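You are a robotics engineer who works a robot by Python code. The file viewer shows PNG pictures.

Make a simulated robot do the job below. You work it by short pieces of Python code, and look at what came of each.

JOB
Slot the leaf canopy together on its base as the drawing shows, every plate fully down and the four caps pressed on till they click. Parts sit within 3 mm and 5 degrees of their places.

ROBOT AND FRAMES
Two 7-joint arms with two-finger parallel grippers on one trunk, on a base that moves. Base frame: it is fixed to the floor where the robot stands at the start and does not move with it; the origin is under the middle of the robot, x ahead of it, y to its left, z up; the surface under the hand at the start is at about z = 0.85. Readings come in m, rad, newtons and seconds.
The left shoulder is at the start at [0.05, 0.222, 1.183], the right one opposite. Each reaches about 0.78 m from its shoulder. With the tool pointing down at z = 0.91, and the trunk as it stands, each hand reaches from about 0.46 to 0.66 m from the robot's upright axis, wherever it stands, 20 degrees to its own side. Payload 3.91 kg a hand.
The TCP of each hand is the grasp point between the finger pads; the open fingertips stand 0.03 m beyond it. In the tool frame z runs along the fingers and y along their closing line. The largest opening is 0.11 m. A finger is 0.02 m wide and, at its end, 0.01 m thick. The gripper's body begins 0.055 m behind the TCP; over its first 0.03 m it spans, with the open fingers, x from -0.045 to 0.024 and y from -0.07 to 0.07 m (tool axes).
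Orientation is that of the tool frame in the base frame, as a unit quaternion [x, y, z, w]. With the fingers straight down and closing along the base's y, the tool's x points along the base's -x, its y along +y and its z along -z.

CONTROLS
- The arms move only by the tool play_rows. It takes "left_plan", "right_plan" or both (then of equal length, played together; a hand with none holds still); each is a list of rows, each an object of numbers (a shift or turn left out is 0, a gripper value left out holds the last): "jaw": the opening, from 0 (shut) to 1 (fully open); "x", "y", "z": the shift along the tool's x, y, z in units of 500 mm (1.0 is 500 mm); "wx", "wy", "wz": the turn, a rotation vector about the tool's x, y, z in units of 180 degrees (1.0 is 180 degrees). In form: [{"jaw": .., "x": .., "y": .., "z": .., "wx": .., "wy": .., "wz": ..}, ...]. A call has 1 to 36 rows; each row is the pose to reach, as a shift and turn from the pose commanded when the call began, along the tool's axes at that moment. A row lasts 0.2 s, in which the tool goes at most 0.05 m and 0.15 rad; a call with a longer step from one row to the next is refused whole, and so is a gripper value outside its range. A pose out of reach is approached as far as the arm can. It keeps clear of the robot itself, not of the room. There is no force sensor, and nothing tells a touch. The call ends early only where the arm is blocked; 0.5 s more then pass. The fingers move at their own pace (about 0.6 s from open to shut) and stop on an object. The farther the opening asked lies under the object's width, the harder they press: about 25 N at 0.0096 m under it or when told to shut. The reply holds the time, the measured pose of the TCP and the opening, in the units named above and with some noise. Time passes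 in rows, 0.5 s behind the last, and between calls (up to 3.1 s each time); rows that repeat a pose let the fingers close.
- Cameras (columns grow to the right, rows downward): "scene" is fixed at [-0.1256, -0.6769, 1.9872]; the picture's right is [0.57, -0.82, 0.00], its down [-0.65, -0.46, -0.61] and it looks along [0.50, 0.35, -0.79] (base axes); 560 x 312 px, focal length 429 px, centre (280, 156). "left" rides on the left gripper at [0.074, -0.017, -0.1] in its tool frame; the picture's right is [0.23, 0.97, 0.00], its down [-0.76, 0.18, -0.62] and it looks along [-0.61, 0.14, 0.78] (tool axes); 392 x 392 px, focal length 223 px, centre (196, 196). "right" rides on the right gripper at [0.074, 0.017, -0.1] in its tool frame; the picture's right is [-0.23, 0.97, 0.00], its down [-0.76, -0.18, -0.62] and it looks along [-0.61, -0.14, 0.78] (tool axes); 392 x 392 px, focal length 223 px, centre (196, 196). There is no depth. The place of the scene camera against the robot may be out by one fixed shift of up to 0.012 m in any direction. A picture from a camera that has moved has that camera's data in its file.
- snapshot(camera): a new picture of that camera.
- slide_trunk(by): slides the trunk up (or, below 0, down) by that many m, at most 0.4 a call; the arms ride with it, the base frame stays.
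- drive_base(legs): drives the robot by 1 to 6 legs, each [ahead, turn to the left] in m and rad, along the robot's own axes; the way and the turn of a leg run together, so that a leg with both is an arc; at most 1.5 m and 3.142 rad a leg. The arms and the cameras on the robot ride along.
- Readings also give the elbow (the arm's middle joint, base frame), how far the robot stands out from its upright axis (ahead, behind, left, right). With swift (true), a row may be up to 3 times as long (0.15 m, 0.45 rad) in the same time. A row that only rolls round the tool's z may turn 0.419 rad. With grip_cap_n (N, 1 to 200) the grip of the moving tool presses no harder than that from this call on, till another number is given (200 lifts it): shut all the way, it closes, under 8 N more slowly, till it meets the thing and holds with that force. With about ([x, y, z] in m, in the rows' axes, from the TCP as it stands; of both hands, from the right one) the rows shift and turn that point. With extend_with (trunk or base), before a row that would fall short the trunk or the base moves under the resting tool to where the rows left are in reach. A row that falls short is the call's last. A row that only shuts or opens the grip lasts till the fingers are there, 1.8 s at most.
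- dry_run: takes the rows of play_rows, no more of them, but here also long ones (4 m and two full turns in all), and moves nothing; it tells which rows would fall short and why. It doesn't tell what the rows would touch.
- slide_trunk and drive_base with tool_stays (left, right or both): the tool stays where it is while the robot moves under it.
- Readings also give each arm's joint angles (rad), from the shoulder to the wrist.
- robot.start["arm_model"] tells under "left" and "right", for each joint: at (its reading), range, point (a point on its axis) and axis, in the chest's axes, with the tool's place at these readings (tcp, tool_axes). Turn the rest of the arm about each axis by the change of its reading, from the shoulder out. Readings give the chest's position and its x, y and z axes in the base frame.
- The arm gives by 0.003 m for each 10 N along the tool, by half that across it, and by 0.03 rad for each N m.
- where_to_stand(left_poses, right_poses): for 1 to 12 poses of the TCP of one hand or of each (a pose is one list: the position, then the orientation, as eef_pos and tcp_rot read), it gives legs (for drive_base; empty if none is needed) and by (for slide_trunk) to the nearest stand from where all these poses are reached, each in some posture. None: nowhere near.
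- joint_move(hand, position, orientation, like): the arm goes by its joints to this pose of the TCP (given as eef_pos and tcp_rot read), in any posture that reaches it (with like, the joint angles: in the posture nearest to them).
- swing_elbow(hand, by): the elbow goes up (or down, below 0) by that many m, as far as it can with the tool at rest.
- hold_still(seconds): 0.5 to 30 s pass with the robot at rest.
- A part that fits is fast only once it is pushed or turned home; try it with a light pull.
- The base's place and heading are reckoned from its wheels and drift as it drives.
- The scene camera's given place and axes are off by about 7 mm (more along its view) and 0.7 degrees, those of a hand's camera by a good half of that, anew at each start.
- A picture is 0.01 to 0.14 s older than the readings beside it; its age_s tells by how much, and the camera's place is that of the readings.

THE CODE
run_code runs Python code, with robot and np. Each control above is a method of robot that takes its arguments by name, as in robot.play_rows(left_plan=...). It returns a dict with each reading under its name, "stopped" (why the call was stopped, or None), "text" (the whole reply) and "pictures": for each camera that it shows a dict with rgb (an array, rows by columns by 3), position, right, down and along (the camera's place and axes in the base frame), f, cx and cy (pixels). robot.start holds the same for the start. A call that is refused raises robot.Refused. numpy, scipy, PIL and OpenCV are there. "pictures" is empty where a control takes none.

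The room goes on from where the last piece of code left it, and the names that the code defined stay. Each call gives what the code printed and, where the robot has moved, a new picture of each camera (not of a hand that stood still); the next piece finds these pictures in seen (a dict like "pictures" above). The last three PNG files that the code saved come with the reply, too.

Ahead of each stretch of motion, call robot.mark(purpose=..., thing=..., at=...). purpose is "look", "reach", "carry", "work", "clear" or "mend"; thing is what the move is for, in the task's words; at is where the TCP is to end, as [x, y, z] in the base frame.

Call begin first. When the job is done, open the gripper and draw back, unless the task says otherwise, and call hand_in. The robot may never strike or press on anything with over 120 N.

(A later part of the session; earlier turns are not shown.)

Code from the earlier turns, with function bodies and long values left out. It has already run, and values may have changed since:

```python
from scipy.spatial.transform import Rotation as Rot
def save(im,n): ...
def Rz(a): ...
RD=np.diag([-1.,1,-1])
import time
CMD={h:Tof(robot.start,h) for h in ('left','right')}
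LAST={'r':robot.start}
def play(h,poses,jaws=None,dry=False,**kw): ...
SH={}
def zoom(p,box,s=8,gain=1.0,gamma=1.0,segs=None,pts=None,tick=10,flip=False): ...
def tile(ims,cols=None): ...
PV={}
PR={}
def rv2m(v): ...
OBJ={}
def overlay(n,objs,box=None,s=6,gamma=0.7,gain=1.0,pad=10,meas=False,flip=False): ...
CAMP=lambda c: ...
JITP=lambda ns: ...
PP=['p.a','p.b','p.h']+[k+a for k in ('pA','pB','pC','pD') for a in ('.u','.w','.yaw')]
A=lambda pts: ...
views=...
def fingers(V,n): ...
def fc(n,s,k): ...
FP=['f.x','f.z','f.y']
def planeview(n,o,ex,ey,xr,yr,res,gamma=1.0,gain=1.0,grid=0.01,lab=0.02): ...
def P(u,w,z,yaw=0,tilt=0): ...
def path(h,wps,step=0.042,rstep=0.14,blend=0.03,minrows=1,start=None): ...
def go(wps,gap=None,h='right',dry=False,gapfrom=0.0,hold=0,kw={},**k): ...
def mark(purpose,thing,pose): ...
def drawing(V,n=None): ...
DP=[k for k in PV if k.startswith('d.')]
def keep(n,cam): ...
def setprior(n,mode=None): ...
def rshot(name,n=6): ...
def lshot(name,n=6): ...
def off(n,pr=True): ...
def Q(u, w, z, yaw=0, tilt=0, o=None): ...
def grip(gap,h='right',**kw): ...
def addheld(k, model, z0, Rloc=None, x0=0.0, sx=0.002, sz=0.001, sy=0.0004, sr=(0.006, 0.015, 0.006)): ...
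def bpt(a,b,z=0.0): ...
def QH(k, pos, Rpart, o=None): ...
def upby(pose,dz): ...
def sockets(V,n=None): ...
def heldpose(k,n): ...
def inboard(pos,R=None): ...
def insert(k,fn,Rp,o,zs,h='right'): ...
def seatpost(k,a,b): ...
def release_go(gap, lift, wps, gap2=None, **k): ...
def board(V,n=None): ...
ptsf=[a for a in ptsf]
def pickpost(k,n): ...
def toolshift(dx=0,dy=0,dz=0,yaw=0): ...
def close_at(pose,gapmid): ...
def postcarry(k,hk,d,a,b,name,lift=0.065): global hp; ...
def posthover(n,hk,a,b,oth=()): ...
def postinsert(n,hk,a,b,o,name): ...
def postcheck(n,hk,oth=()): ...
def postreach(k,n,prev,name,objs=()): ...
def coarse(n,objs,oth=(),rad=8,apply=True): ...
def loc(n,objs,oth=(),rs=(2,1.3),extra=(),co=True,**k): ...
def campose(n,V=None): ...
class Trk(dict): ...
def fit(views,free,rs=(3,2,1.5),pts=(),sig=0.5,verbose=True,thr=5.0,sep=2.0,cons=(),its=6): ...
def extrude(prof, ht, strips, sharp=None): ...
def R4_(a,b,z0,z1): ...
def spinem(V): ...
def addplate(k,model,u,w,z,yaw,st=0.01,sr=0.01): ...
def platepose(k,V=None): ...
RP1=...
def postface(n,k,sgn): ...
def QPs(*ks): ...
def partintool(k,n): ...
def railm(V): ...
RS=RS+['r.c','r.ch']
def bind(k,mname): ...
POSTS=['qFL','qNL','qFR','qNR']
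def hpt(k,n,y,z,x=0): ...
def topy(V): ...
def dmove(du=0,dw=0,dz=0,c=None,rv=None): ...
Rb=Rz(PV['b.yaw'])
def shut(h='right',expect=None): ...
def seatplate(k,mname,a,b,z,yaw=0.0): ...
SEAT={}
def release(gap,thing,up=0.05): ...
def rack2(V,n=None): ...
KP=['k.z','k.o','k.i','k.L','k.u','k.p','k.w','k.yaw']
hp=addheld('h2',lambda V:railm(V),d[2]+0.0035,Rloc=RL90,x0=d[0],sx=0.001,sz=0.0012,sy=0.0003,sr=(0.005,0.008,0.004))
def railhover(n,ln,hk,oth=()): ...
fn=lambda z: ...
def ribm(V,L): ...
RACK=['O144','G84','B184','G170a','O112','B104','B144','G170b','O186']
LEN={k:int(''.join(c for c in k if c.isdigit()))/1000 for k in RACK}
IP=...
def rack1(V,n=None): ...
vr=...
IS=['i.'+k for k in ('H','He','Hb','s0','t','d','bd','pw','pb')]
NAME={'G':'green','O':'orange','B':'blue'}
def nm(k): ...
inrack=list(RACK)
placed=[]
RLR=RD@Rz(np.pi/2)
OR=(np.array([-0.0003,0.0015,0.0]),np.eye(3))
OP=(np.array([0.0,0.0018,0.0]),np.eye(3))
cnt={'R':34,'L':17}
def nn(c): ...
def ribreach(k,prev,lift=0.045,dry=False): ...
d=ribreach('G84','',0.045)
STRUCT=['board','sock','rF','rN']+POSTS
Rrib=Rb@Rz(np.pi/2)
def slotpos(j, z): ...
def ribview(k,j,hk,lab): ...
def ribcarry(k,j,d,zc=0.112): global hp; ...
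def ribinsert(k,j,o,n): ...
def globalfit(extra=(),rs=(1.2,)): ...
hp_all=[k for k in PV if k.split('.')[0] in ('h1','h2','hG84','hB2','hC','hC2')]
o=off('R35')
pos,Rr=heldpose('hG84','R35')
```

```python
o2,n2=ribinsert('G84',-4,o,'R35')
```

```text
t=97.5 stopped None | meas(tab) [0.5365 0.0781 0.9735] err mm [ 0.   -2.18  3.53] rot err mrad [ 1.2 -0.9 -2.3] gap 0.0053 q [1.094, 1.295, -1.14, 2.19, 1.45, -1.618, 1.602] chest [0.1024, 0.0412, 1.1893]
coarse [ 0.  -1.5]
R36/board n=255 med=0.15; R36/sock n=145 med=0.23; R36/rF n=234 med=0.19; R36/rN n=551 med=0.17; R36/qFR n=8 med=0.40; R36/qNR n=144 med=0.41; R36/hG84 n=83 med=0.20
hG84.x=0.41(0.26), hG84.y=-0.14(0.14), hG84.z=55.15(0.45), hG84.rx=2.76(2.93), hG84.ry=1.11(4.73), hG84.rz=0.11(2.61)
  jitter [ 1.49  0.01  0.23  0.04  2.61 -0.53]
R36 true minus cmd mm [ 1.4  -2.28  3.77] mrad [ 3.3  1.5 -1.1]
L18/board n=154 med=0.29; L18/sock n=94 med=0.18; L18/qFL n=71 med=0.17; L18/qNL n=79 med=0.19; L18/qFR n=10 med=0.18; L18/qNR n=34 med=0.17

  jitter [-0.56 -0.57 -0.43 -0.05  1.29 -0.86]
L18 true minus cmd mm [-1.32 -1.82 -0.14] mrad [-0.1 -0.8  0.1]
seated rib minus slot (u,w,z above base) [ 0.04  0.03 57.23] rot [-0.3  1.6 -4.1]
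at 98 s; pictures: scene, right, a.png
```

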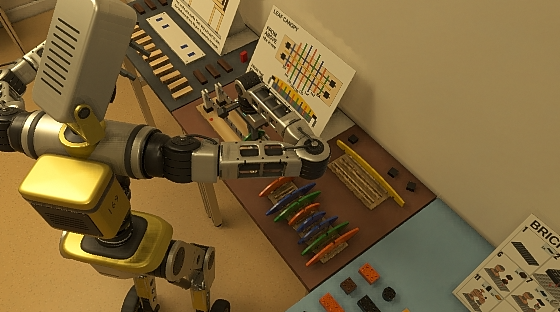

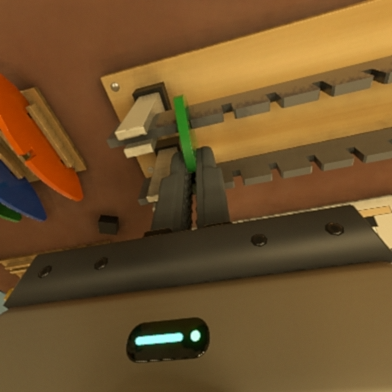

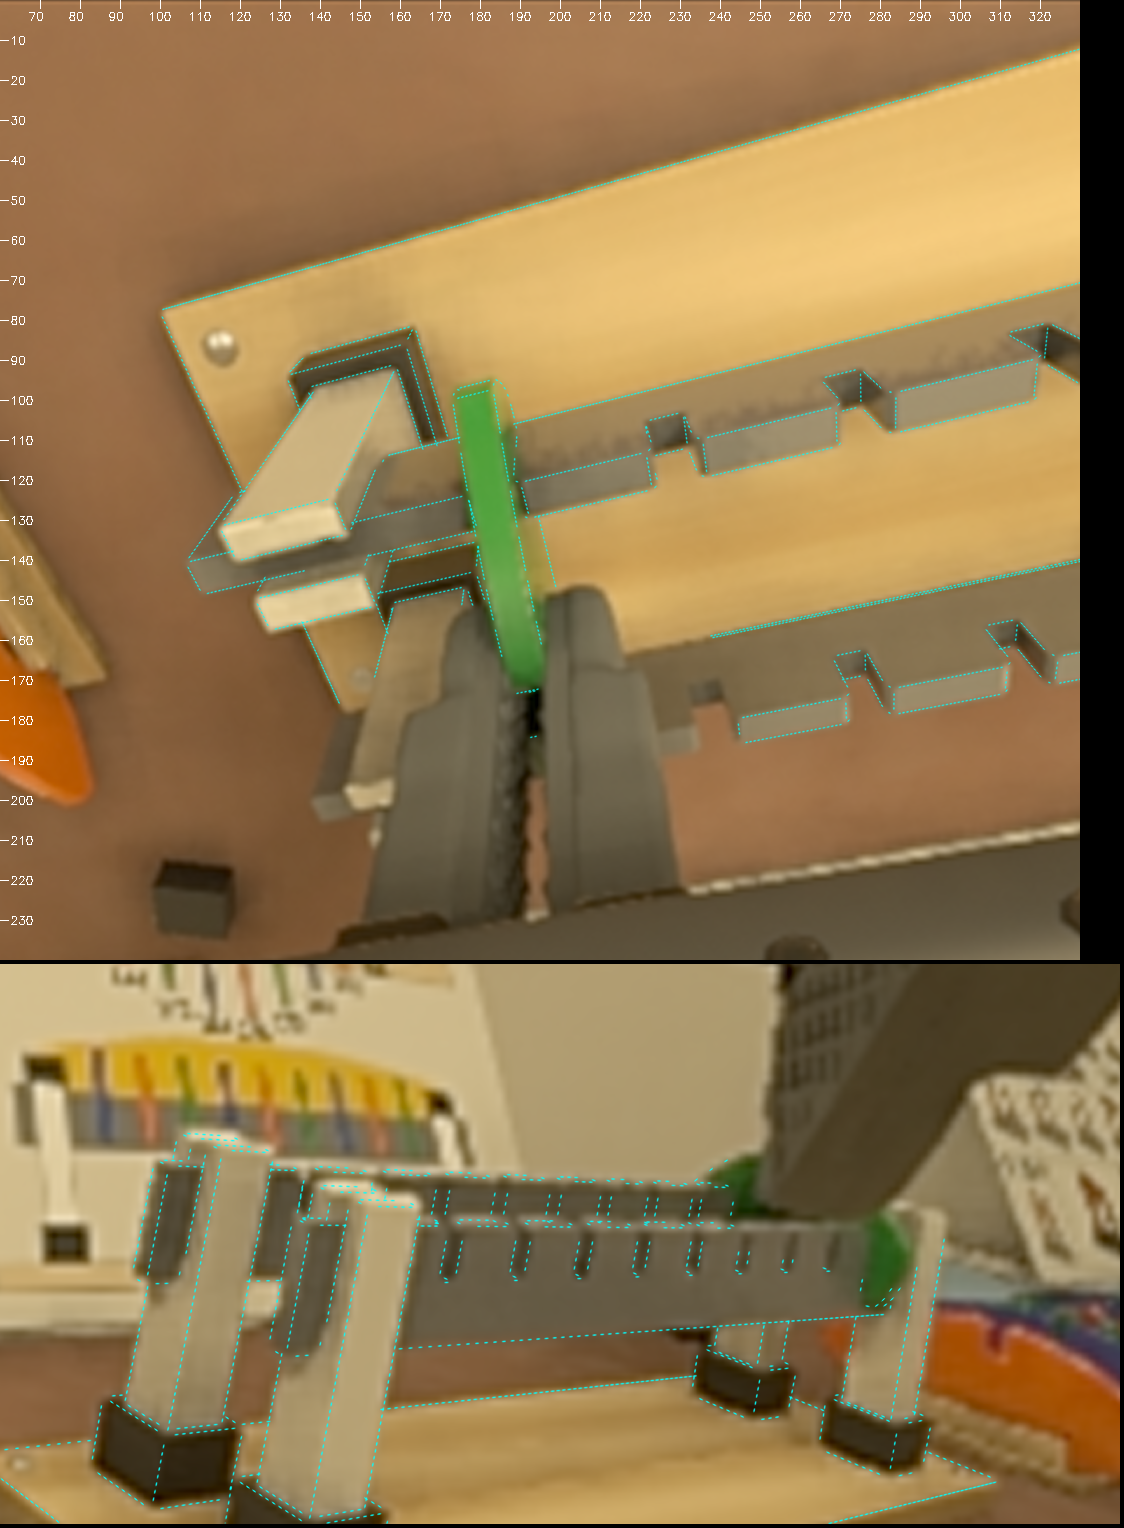

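```python
def ribdone(k,j):
    s='s'+k; seatplate(s,'m'+k,0.0004,j*PV['pitch']-0.0002,0.0572,np.pi/2); PR[s+'.rx']=(0,0.008); placed.append(s)
    release(0.015,nm(k))
OR=(np.array([-0.0008,0.0012,0.0005]),np.eye(3)); OP=(np.array([-0.0008,0.0021,0.0]),np.eye(3))
def ribfetch(k,j):
    d=ribreach(k,'',0.035); import shutil; shutil.copy('a.png','b.png')
    if abs(d[1])>0.002 or abs(d[0])>0.004 or abs(d[2]-0.056)>0.004: raise RuntimeError('rib not centred')
    return ribcarry(k,j,d)
ribdone('G84',-4)
o,n=ribfetch('O112',-3)
```

```text
t=98.2 stopped None | meas(tab) [0.5372 0.0784 0.9692] err mm [ 0.63 -1.86 -0.77] rot err mrad [ 1.2 -0.9 -2.3] gap 0.0157 q [1.087, 1.295, -1.143, 2.192, 1.442, -1.609, 1.604] chest [0.1029, 0.0412, 1.1891]
t=100.9 stopped None | meas(tab) [ 0.5211 -0.2052  0.9116] err mm [ 1.52 -1.99 -0.43] rot err mrad [2.  0.3 3.8] gap 0.0204 q [1.14, 2.225, -1.714, 2.19, 1.504, -1.021, 0.693] chest [0.1038, 0.0413, 1.1861]
coarse [-1.5 -0.5]
R37/O144 n=67 med=0.17; R37/B184 n=309 med=0.31; R37/G170a n=194 med=0.30; R37/O112 n=178 med=0.15; R37/B104 n=97 med=0.24; R37/B144 n=217 med=0.20; R37/G170b n=264 med=0.29; R37/O186 n=103 med=0.30; R37/rack1 n=754 med=0.64

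  jitter [ 0.47  0.57 -0.21  0.21 -0.75 -0.79]
R37 true minus cmd mm [ 1.79 -1.58 -1.37] mrad [ 2.7 -0.7  4.1]
rib in tool [ 1.0293  0.2265 55.1269] [2.9681 1.721  4.0765]
t=101.4 stopped None | meas(tab) [ 0.5206 -0.2054  0.9118] err mm [ 1.05 -2.16 -0.23] rot err mrad [3.9 0.7 5.8] gap 0.0055 q [1.14, 2.225, -1.712, 2.19, 1.506, -1.023, 0.691] chest [0.1037, 0.0413, 1.1861]
t=104.4 stopped None | meas(tab) [0.5393 0.1064 1.003 ] err mm [ 1.44 -1.86  0.02] rot err mrad [-0.3  2.   0.7] gap 0.0054 q [1.051, 1.145, -0.948, 2.131, 1.47, -1.799, 1.639] chest [0.1032, 0.0419, 1.1882]
coarse [ 0.5 -0.5]
R38/board n=241 med=0.11; R38/sock n=83 med=0.36; R38/rF n=398 med=0.14; R38/rN n=544 med=0.16; R38/qFR n=88 med=0.23; R38/qNR n=123 med=0.37; R38/sG84 n=104 med=0.36; R38/hO112 n=135 med=0.19
hO112.x=1.15(0.30), hO112.y=0.06(0.14), hO112.z=55.92(0.49), hO112.rx=4.26(2.68), hO112.ry=-1.85(4.76), hO112.rz=1.31(2.21)
  jitter [ 0.39 -0.91  0.04  1.31  1.01  1.36]
R38 true minus cmd mm [ 1.88 -2.79  0.24] mrad [1.5 3.  3.5]
L19/board n=154 med=0.31; L19/sock n=93 med=0.17; L19/qFL n=71 med=0.17; L19/qNL n=81 med=0.19; L19/qFR n=10 med=0.20; L19/qNR n=34 med=0.11

  jitter [-0.55 -0.7  -0.45  0.05  1.07 -1.15]
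L19 true minus cmd mm [-0.89 -1.95 -0.37] mrad [-0.  -0.7 -0.2]
hover rib minus slot (u,w,z above base) [ 0.78 -0.34 85.96] rot [-2.7  1.1  2.2]
at 104 s; pictures: scene, right, b.png, a.png
```

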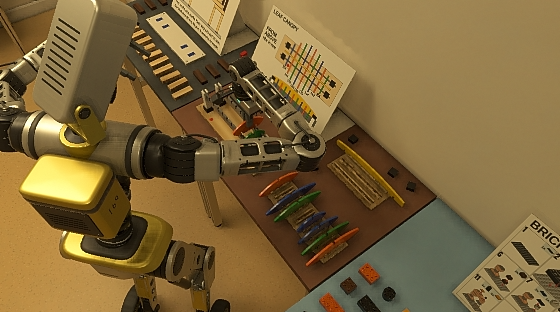

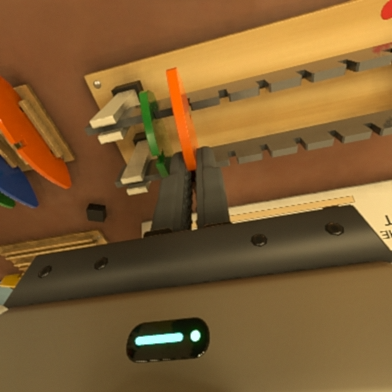

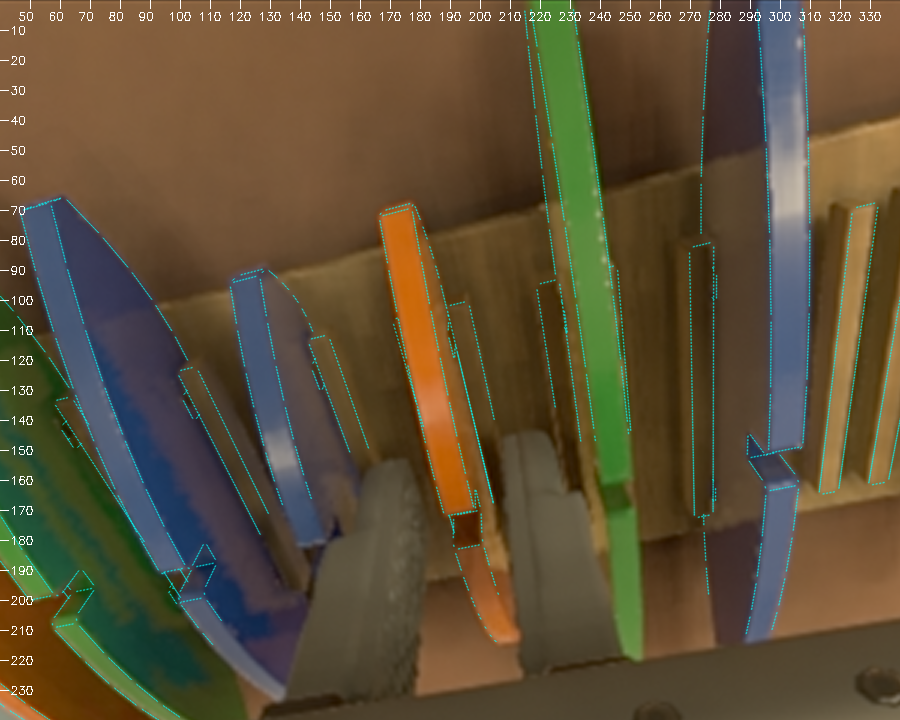

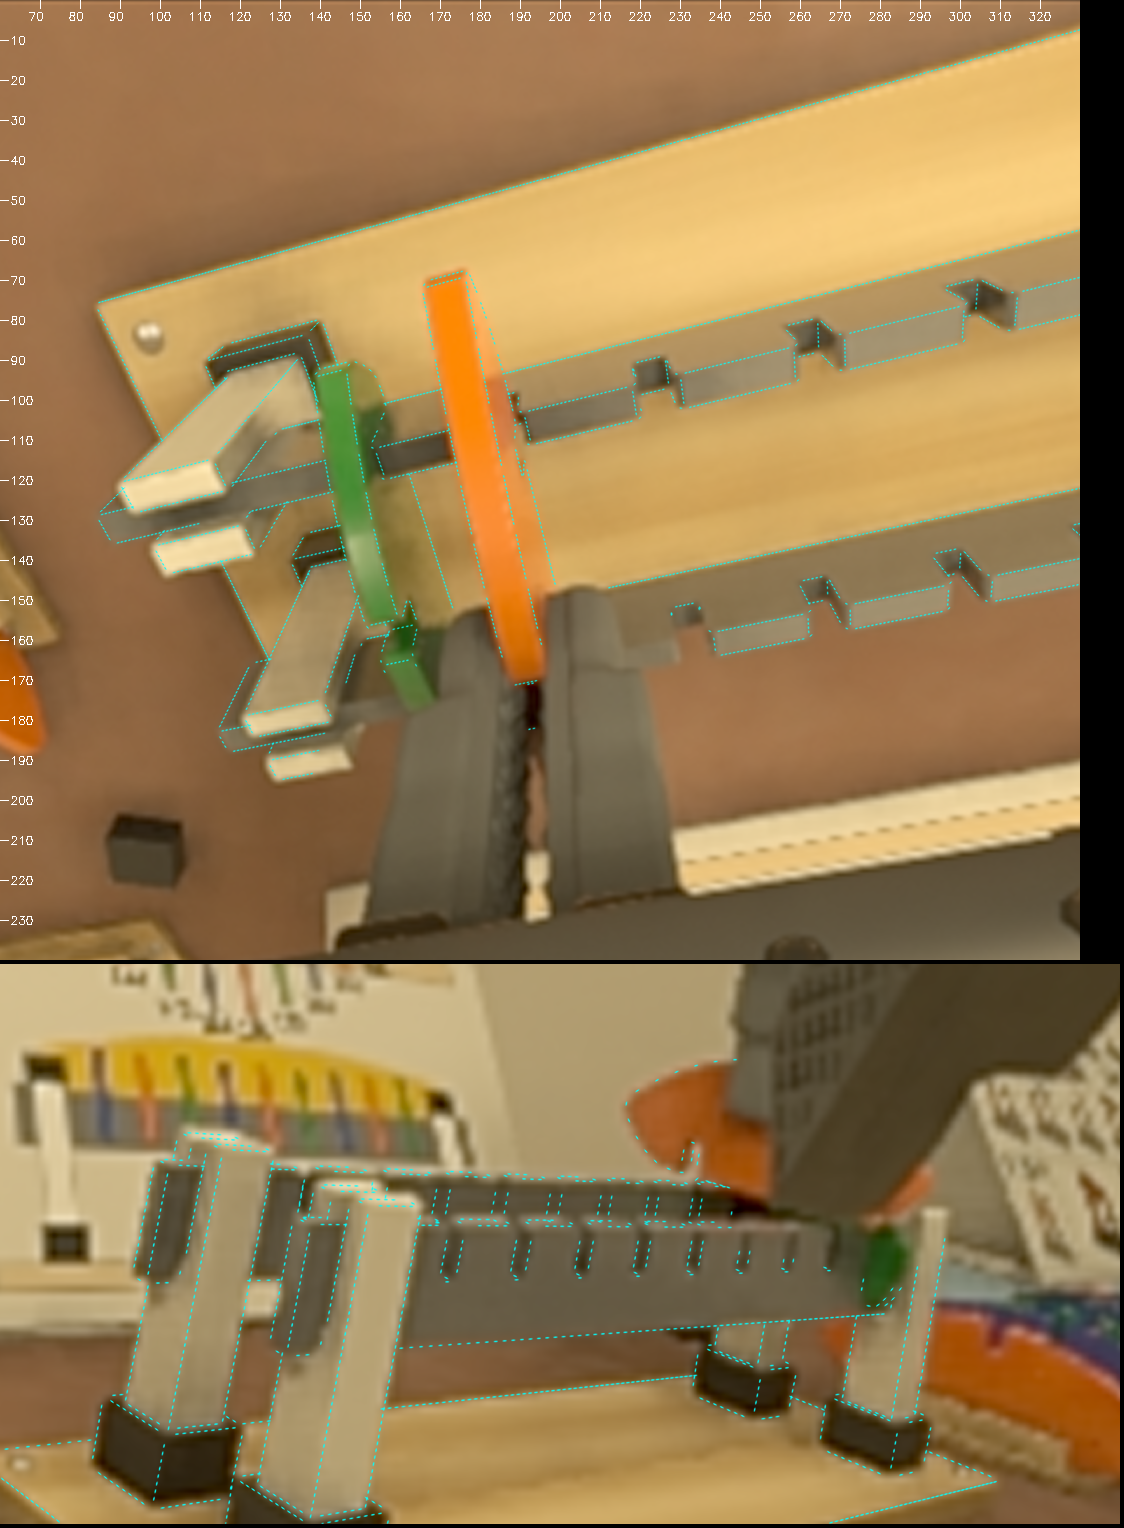

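```python
o2,n2=ribinsert('O112',-3,o,n); print(LAST['r']['right_elbow'])
```

```text
t=106.1 stopped None | meas(tab) [0.5372 0.1072 0.9747] err mm [ 0.11 -1.38  3.67] rot err mrad [ 0.7 -1.   2. ] gap 0.0054 q [0.986, 1.148, -0.981, 2.131, 1.4, -1.73, 1.628] chest [0.1027, 0.0419, 1.1884]
coarse [ 0.  -1.5]
R39/board n=368 med=0.24; R39/sock n=93 med=0.61; R39/rF n=364 med=0.16; R39/rN n=579 med=0.18; R39/qFR n=78 med=0.23; R39/qNR n=156 med=0.34; R39/sG84 n=100 med=0.45; R39/hO112 n=132 med=0.17
hO112.x=1.13(0.30), hO112.y=0.07(0.14), hO112.z=55.98(0.50), hO112.rx=4.47(2.70), hO112.ry=-1.82(4.79), hO112.rz=1.42(2.22)
  jitter [ 1.3  -0.87 -0.07  1.24  2.06  2.19]
R39 true minus cmd mm [ 1.93 -2.65  3.57] mrad [0.4 2.3 5.1]
L20/board n=154 med=0.32; L20/sock n=95 med=0.18; L20/qFL n=71 med=0.21; L20/qNL n=81 med=0.19; L20/qFR n=7 med=0.18; L20/qNR n=38 med=0.15

  jitter [-0.45 -0.67 -0.45 -0.11  1.24 -1.05]
L20 true minus cmd mm [-1.18 -2.05 -0.16] mrad [-0.1 -0.9 -0.1]
seated rib minus slot (u,w,z above base) [ 0.11  0.08 57.26] rot [-2.4 -0.2  2.4]
[0.4451, -0.3418, 1.1209]
at 106 s; pictures: scene, right, a.png
```

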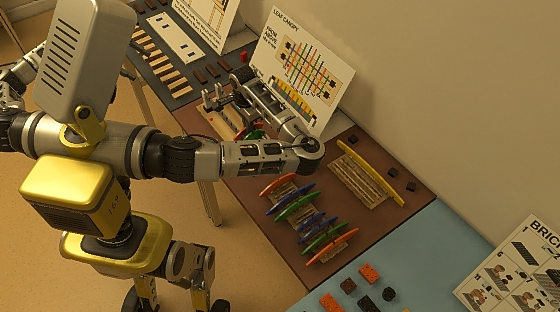

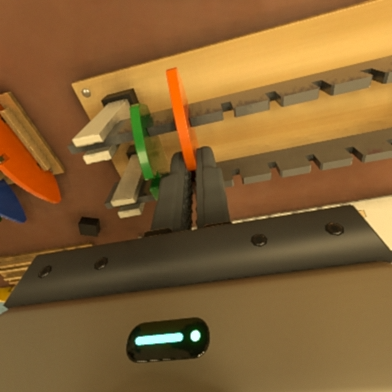

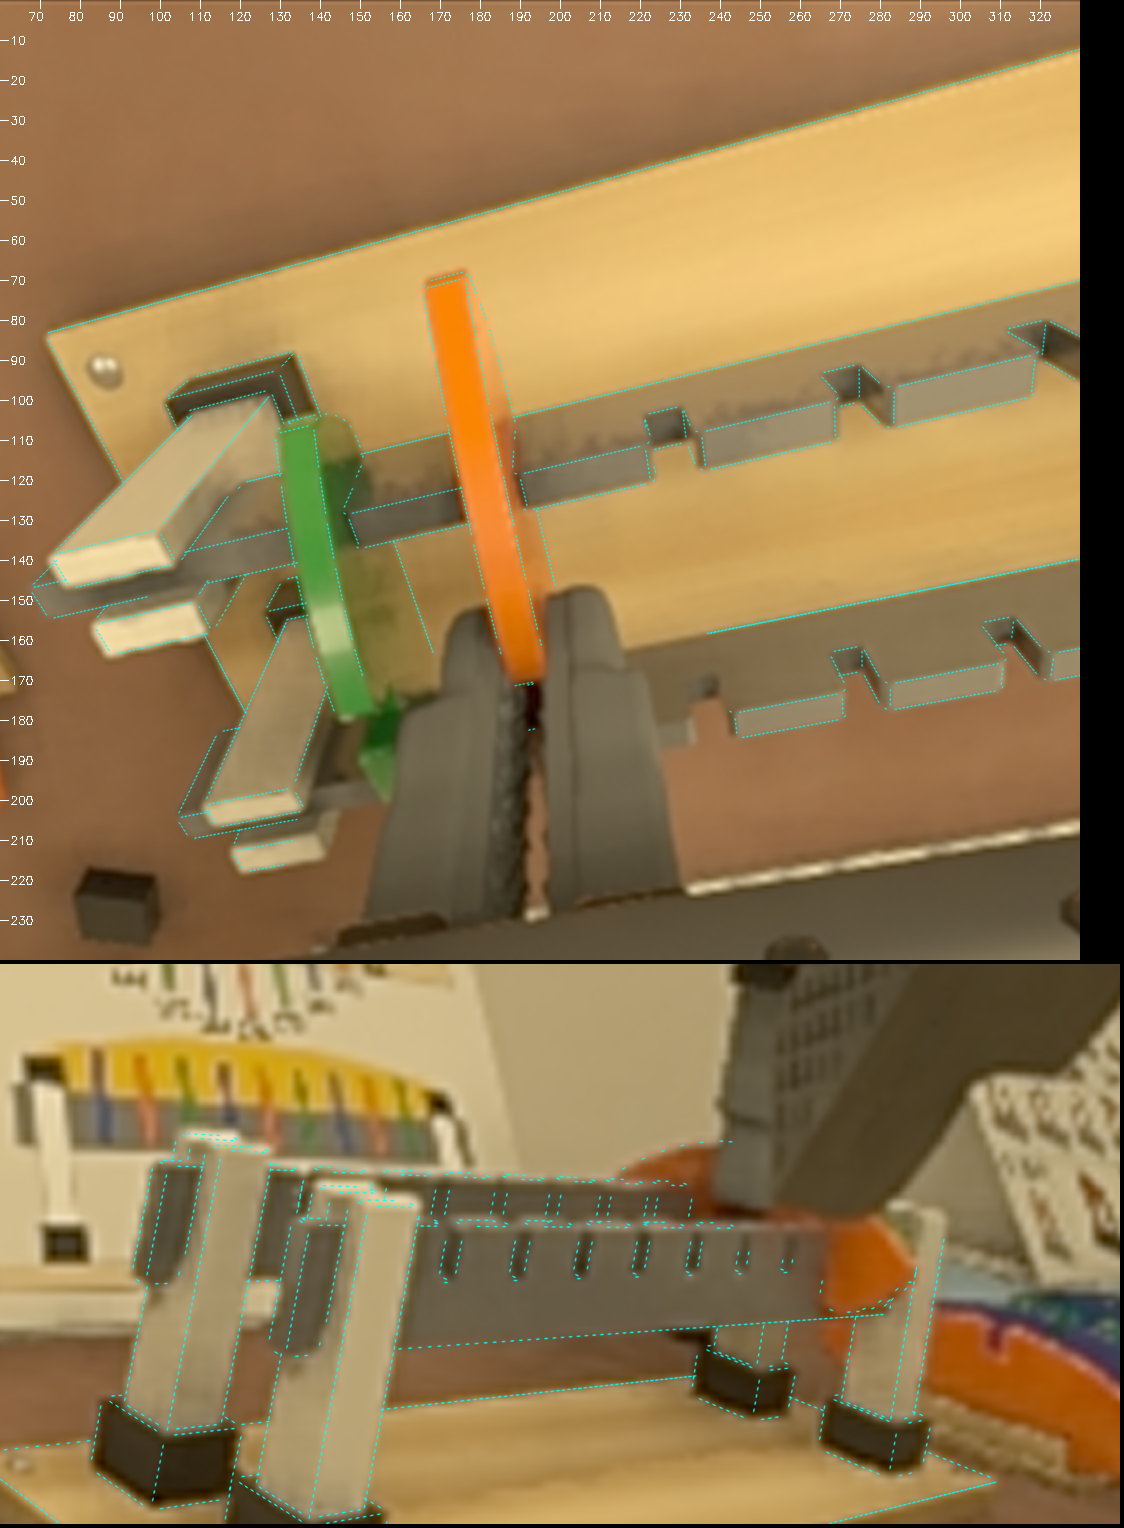

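```python
OR=(np.array([-0.0015,0.0014,0.001]),np.eye(3)); OP=(np.array([-0.0013,0.0024,0.0]),np.eye(3))
def ribfetch(k,j):
    d=ribreach(k,'',0.052); import shutil; shutil.copy('a.png','b.png')
    if abs(d[1])>0.002 or abs(d[0])>0.004 or abs(d[2]-0.056)>0.004: raise RuntimeError('rib not centred')
    return ribcarry(k,j,d,0.117)
ribdone('O112',-3)
o,n=ribfetch('B144',-2)
```

```text
t=106.7 stopped None | meas(tab) [0.5388 0.1068 0.9713] err mm [ 1.73 -1.77  0.27] rot err mrad [ 0.7 -1.   2. ] gap 0.0154 q [0.979, 1.15, -0.984, 2.131, 1.393, -1.721, 1.628] chest [0.1031, 0.042, 1.1881]
t=109.9 stopped None | meas(tab) [ 0.5217 -0.2679  0.9109] err mm [ 2.99 -0.74 -1.54] rot err mrad [ 2.3 -1.6 -0.9] gap 0.0204 q [1.152, 2.316, -1.775, 2.053, 1.6, -0.984, 0.428] chest [0.1033, 0.0408, 1.1864]
coarse [0. 0.]
R40/B184 n=46 med=0.30; R40/G170a n=280 med=0.30; R40/B104 n=87 med=0.31; R40/B144 n=262 med=0.26; R40/G170b n=241 med=0.19; R40/O186 n=351 med=0.10; R40/rack1 n=628 med=0.66

  jitter [-0.21  0.01 -0.29 -0.55 -0.43  1.1 ]
R40 true minus cmd mm [ 2.19 -0.32 -1.84] mrad [ 1.8 -1.8  1. ]
rib in tool [ 0.7857 -1.1886 55.1549] [8.2201 1.4075 1.0212]
t=110.5 stopped None | meas(tab) [ 0.5216 -0.2682  0.9112] err mm [ 2.97 -0.96 -1.24] rot err mrad [ 2.3 -1.6 -0.9] gap 0.0053 q [1.152, 2.316, -1.773, 2.053, 1.599, -0.984, 0.428] chest [0.1032, 0.0408, 1.1863]
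t=114.1 stopped None | meas(tab) [0.5408 0.1365 1.0031] err mm [ 3.44 -0.11  0.09] rot err mrad [ 0.3 -2.  -1.3] gap 0.0052 q [1.15, 1.052, -1.051, 2.065, 1.459, -1.798, 1.679] chest [0.1031, 0.041, 1.1874]
coarse [1.5 0.5]
R41/board n=240 med=0.13; R41/sock n=115 med=0.36; R41/rF n=417 med=0.16; R41/rN n=562 med=0.21; R41/qFL n=1 med=0.23; R41/qFR n=101 med=0.22; R41/qNR n=125 med=0.36; R41/sG84 n=121 med=0.24; R41/sO112 n=148 med=0.21; R41/hB144 n=193 med=0.28
hB144.x=0.60(0.43), hB144.y=-0.01(0.12), hB144.z=56.02(0.51), hB144.rx=4.73(2.32), hB144.ry=-1.32(4.81), hB144.rz=0.30(1.77)
  jitter [-0.6  -1.82  0.41  2.24  1.66  1.73]
R41 true minus cmd mm [ 2.81 -2.62  0.09] mrad [2.6 1.8 1.3]
L21/board n=154 med=0.28; L21/sock n=93 med=0.17; L21/qFL n=72 med=0.20; L21/qNL n=81 med=0.17; L21/qFR n=7 med=0.24; L21/qNR n=35 med=0.17

  jitter [-0.48 -0.65 -0.4  -0.26  0.91 -0.92]
L21 true minus cmd mm [-0.84 -1.86 -0.61] mrad [-0.4  0.1 -0.1]
hover rib minus slot (u,w,z above base) [ 1.59  0.12 85.73] rot [-2.1  0.5  1. ]
at 114 s; pictures: scene, right, b.png, a.png
```

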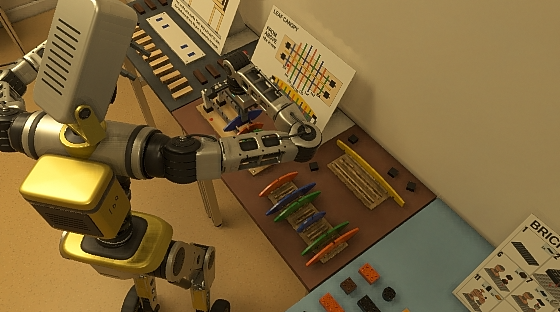

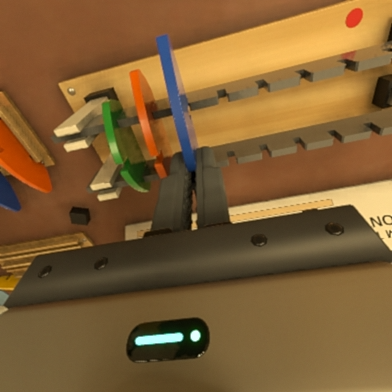

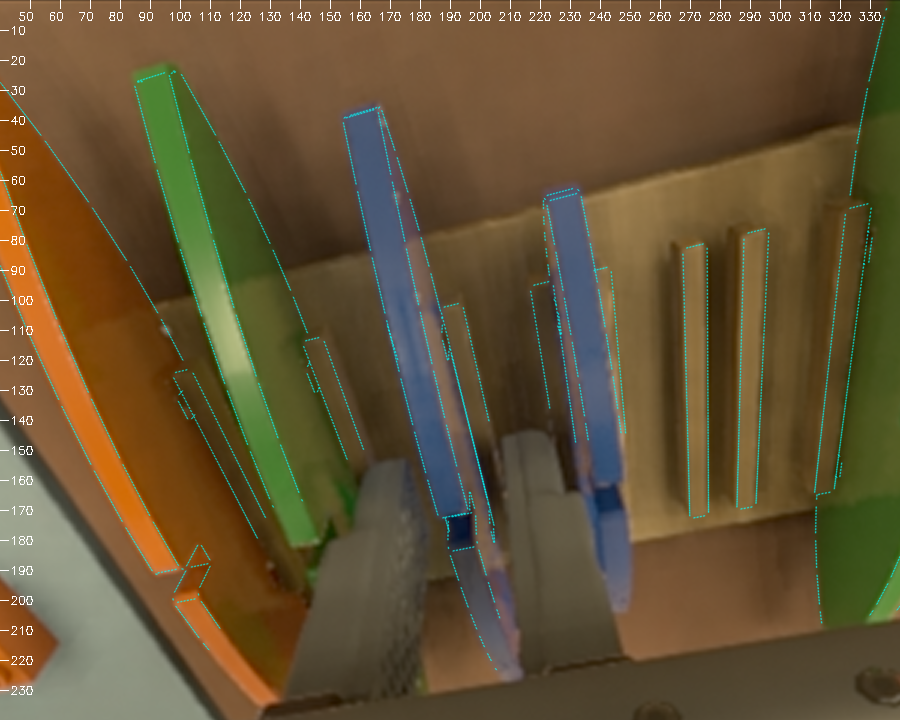

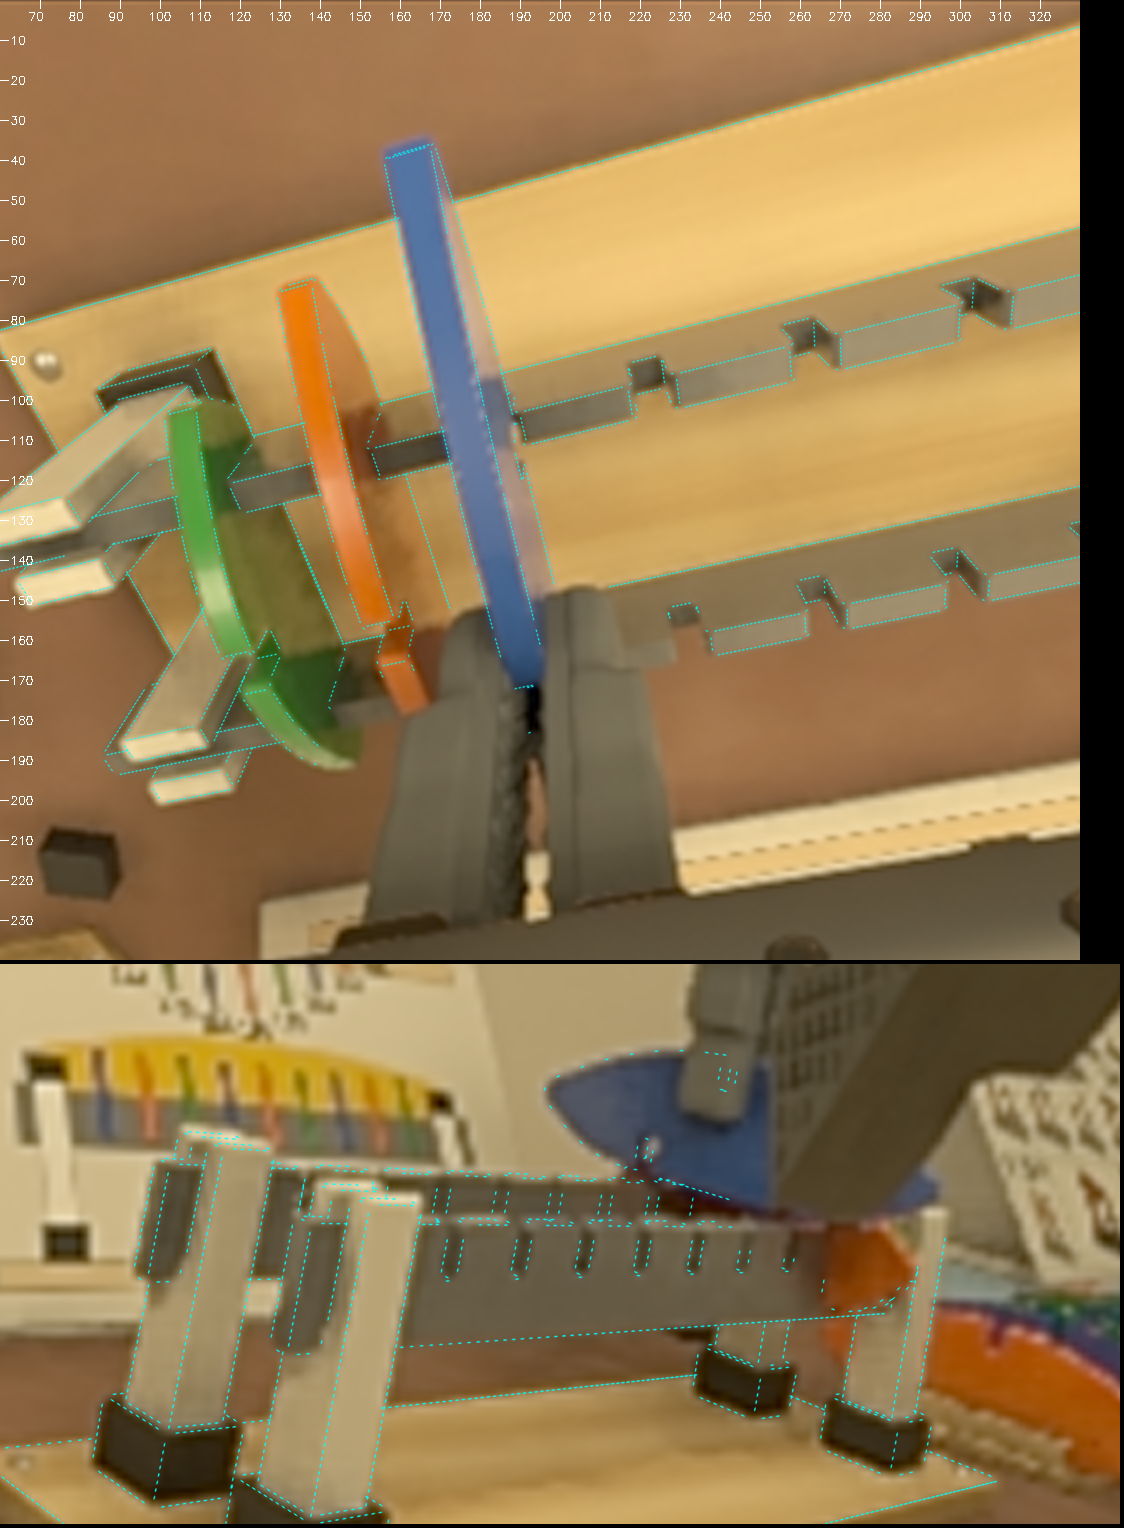

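```python
import inspect
o2,n2=ribinsert('B144',-2,o,n)
```

```text
t=115.8 stopped None | meas(tab) [0.5366 0.1349 0.9832] err mm [ 0.84 -1.51 11.91] rot err mrad [ 2.3 -9.3 -0.7] gap 0.0059 q [1.101, 1.058, -1.068, 2.073, 1.407, -1.749, 1.677] chest [0.1011, 0.0415, 1.1883]
coarse [1. 0.]
R42/board n=323 med=0.50; R42/sock n=91 med=0.52; R42/rF n=343 med=0.45; R42/rN n=572 med=0.25; R42/qFR n=87 med=0.35; R42/qNR n=150 med=0.34; R42/sG84 n=113 med=0.35; R42/sO112 n=128 med=0.22; R42/hB144 n=194 med=0.23
hB144.x=-0.03(0.36), hB144.y=-0.12(0.12), hB144.z=55.42(0.48), hB144.rx=5.18(2.25), hB144.ry=0.97(4.69), hB144.rz=0.10(1.76)
  jitter [-0.33 -1.78  0.28  3.5  -0.49  1.73]
R42 true minus cmd mm [ 0.93 -3.15 12.16] mrad [ 6.4 -8.1  1.8]
L22/board n=154 med=0.25; L22/sock n=96 med=0.25; L22/qFL n=72 med=0.28; L22/qNL n=82 med=0.23; L22/qFR n=5 med=0.13; L22/qNR n=35 med=0.17

  jitter [-0.64 -0.7  -0.54  0.5   0.1  -0.26]
L22 true minus cmd mm [-2.09 -3.25 -0.33] mrad [ 0.2 -2.2 -0.4]
seated rib minus slot (u,w,z above base) [-0.69 -0.43 66.68] rot [ 2.6 -7.4  1.1]
at 116 s; pictures: scene, right, a.png
```

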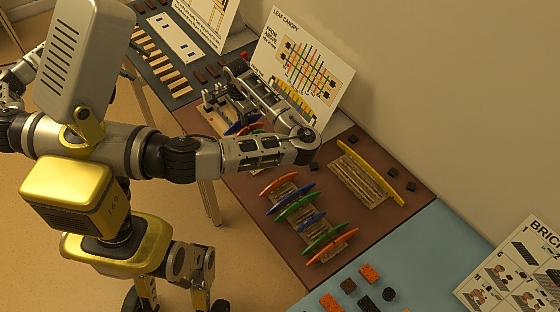

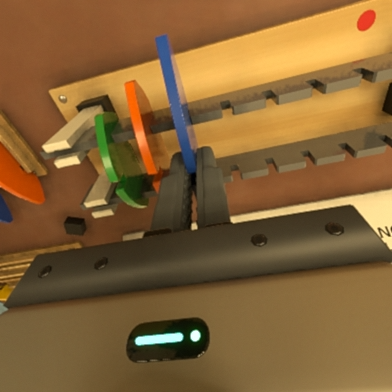

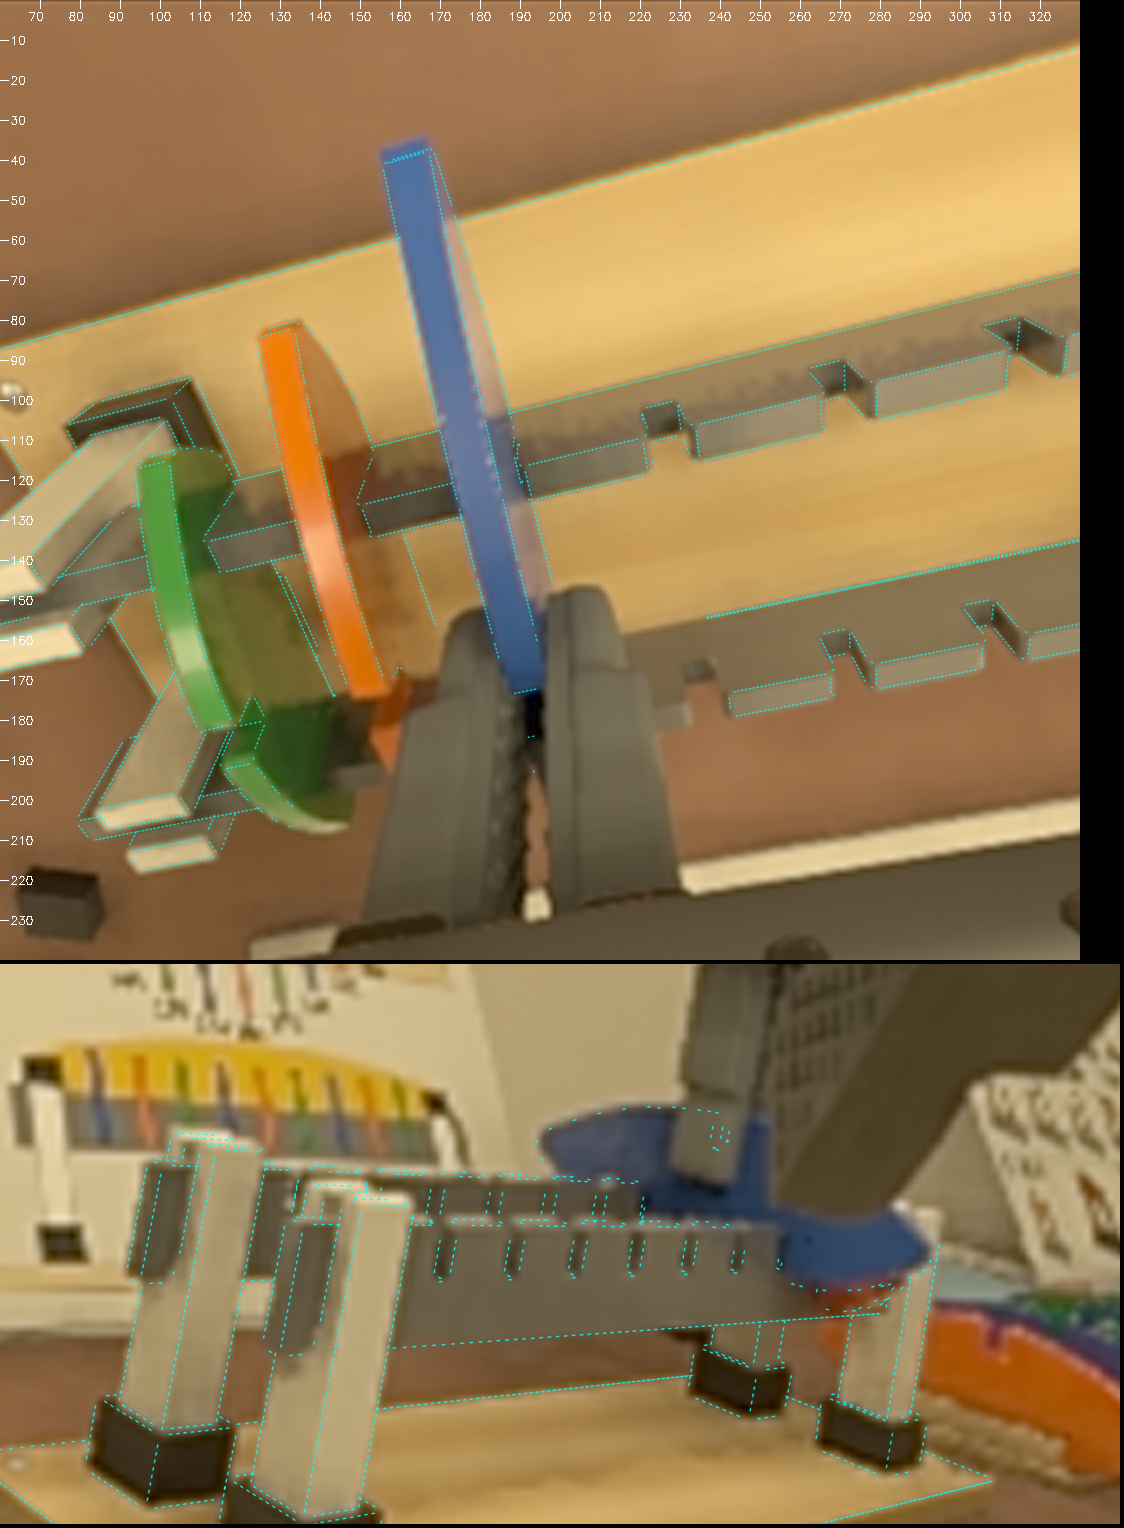

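```python
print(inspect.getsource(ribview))
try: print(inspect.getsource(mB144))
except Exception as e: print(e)
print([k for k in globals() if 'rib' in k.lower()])
print({k:round(v*1000,2) for k,v in PV.items() if k.split('.')[0] in ('rib','rail','rF','rN','qFL','qFR','qNL','qNR')})
print(list(SH.keys()))
im=zoom(SH['L22'],(150,150,392,330),s=5,gamma=0.7); save(im,'a.png')
print(SH['L22']['rgb'].shape)
```

```text
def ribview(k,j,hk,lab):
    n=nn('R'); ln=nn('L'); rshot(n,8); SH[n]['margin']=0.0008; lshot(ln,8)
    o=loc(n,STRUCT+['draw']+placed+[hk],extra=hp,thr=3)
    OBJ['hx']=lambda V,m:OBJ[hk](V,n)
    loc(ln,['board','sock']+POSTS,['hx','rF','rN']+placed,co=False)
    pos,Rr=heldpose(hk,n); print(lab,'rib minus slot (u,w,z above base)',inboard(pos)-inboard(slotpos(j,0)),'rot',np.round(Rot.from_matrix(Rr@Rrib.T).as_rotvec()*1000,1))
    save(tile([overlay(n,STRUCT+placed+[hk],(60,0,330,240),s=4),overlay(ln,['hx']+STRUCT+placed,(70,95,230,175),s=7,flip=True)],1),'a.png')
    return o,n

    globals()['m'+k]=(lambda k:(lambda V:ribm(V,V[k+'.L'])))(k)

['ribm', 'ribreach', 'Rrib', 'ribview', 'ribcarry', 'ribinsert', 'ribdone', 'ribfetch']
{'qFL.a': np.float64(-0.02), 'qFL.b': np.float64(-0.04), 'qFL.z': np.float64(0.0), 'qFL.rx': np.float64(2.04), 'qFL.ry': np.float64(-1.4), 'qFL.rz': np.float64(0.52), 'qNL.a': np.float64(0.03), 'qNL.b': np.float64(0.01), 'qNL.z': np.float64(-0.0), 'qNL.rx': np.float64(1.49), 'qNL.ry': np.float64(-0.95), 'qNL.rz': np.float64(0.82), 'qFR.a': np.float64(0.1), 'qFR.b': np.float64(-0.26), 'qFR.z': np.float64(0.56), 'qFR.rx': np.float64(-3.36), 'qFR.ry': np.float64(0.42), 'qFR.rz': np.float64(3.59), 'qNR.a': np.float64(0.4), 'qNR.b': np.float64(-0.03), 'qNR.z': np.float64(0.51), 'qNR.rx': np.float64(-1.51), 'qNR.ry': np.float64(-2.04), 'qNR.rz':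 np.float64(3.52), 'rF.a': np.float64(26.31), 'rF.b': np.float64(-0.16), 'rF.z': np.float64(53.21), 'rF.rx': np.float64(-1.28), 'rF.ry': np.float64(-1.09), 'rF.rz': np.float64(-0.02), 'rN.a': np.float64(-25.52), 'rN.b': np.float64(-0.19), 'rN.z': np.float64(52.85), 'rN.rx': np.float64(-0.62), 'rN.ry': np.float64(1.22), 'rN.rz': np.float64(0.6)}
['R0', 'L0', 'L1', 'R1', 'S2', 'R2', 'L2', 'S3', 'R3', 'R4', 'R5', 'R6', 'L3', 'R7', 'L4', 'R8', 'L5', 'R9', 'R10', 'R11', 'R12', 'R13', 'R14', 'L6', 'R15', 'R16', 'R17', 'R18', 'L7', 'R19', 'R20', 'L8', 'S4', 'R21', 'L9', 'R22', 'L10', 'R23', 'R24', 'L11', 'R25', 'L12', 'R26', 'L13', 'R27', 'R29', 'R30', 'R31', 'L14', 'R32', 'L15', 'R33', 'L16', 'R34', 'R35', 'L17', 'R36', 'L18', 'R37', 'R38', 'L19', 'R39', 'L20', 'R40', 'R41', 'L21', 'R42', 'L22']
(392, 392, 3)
at 116 s; pictures: a.png
```

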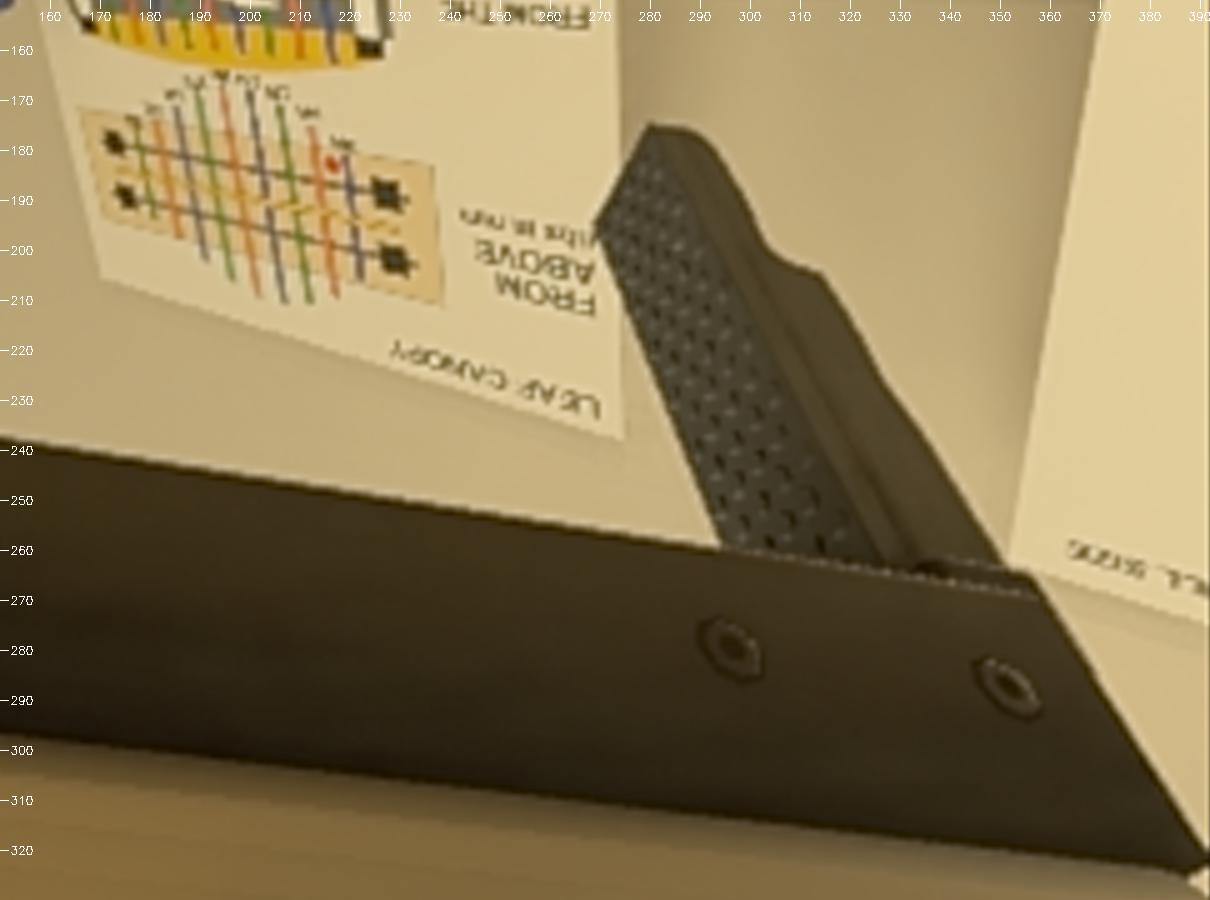

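```python
print({k:round(v*1000,2) for k,v in PV.items() if k.split('.')[0] in ('rb','rl','ra','R','rm')})
print(sorted(set(k.split('.')[0] for k in PV if k.split('.')[0] not in SH)))
a=[overlay(n,['hB144'],(130,10,230,200),s=6) for n in ('R41','R42')]
save(tile(a,2),'a.png')
OBJ['hx']=lambda V,m:OBJ['hB144'](V,'R41')
b1=overlay('L21',['hx'],(70,110,170,175),s=11,flip=True)
OBJ['hx']=lambda V,m:OBJ['hB144'](V,'R42')
b2=overlay('L22',['hx'],(70,110,170,175),s=11,flip=True)
save(tile([b1,b2],1),'b.png')
```

```text
{}
['B104', 'B144', 'B184', 'G170a', 'G170b', 'G84', 'O112', 'O144', 'O186', 'b', 'd', 'f', 'h1', 'h2', 'hA', 'hA2', 'hB', 'hB144', 'hB2', 'hC', 'hC2', 'hD', 'hD2', 'hG84', 'hO112', 'i', 'j', 'k', 'left', 'p', 'pA', 'pB', 'pC', 'pD', 'pitch', 'pre', 'qFL', 'qFR', 'qNL', 'qNR', 'r', 'r1', 'r2', 'rF', 'rN', 'right', 's', 'sG84', 'sO112', 'scene', 'sp', 'y', 'zt']
at 116 s; pictures: a.png, b.png
```

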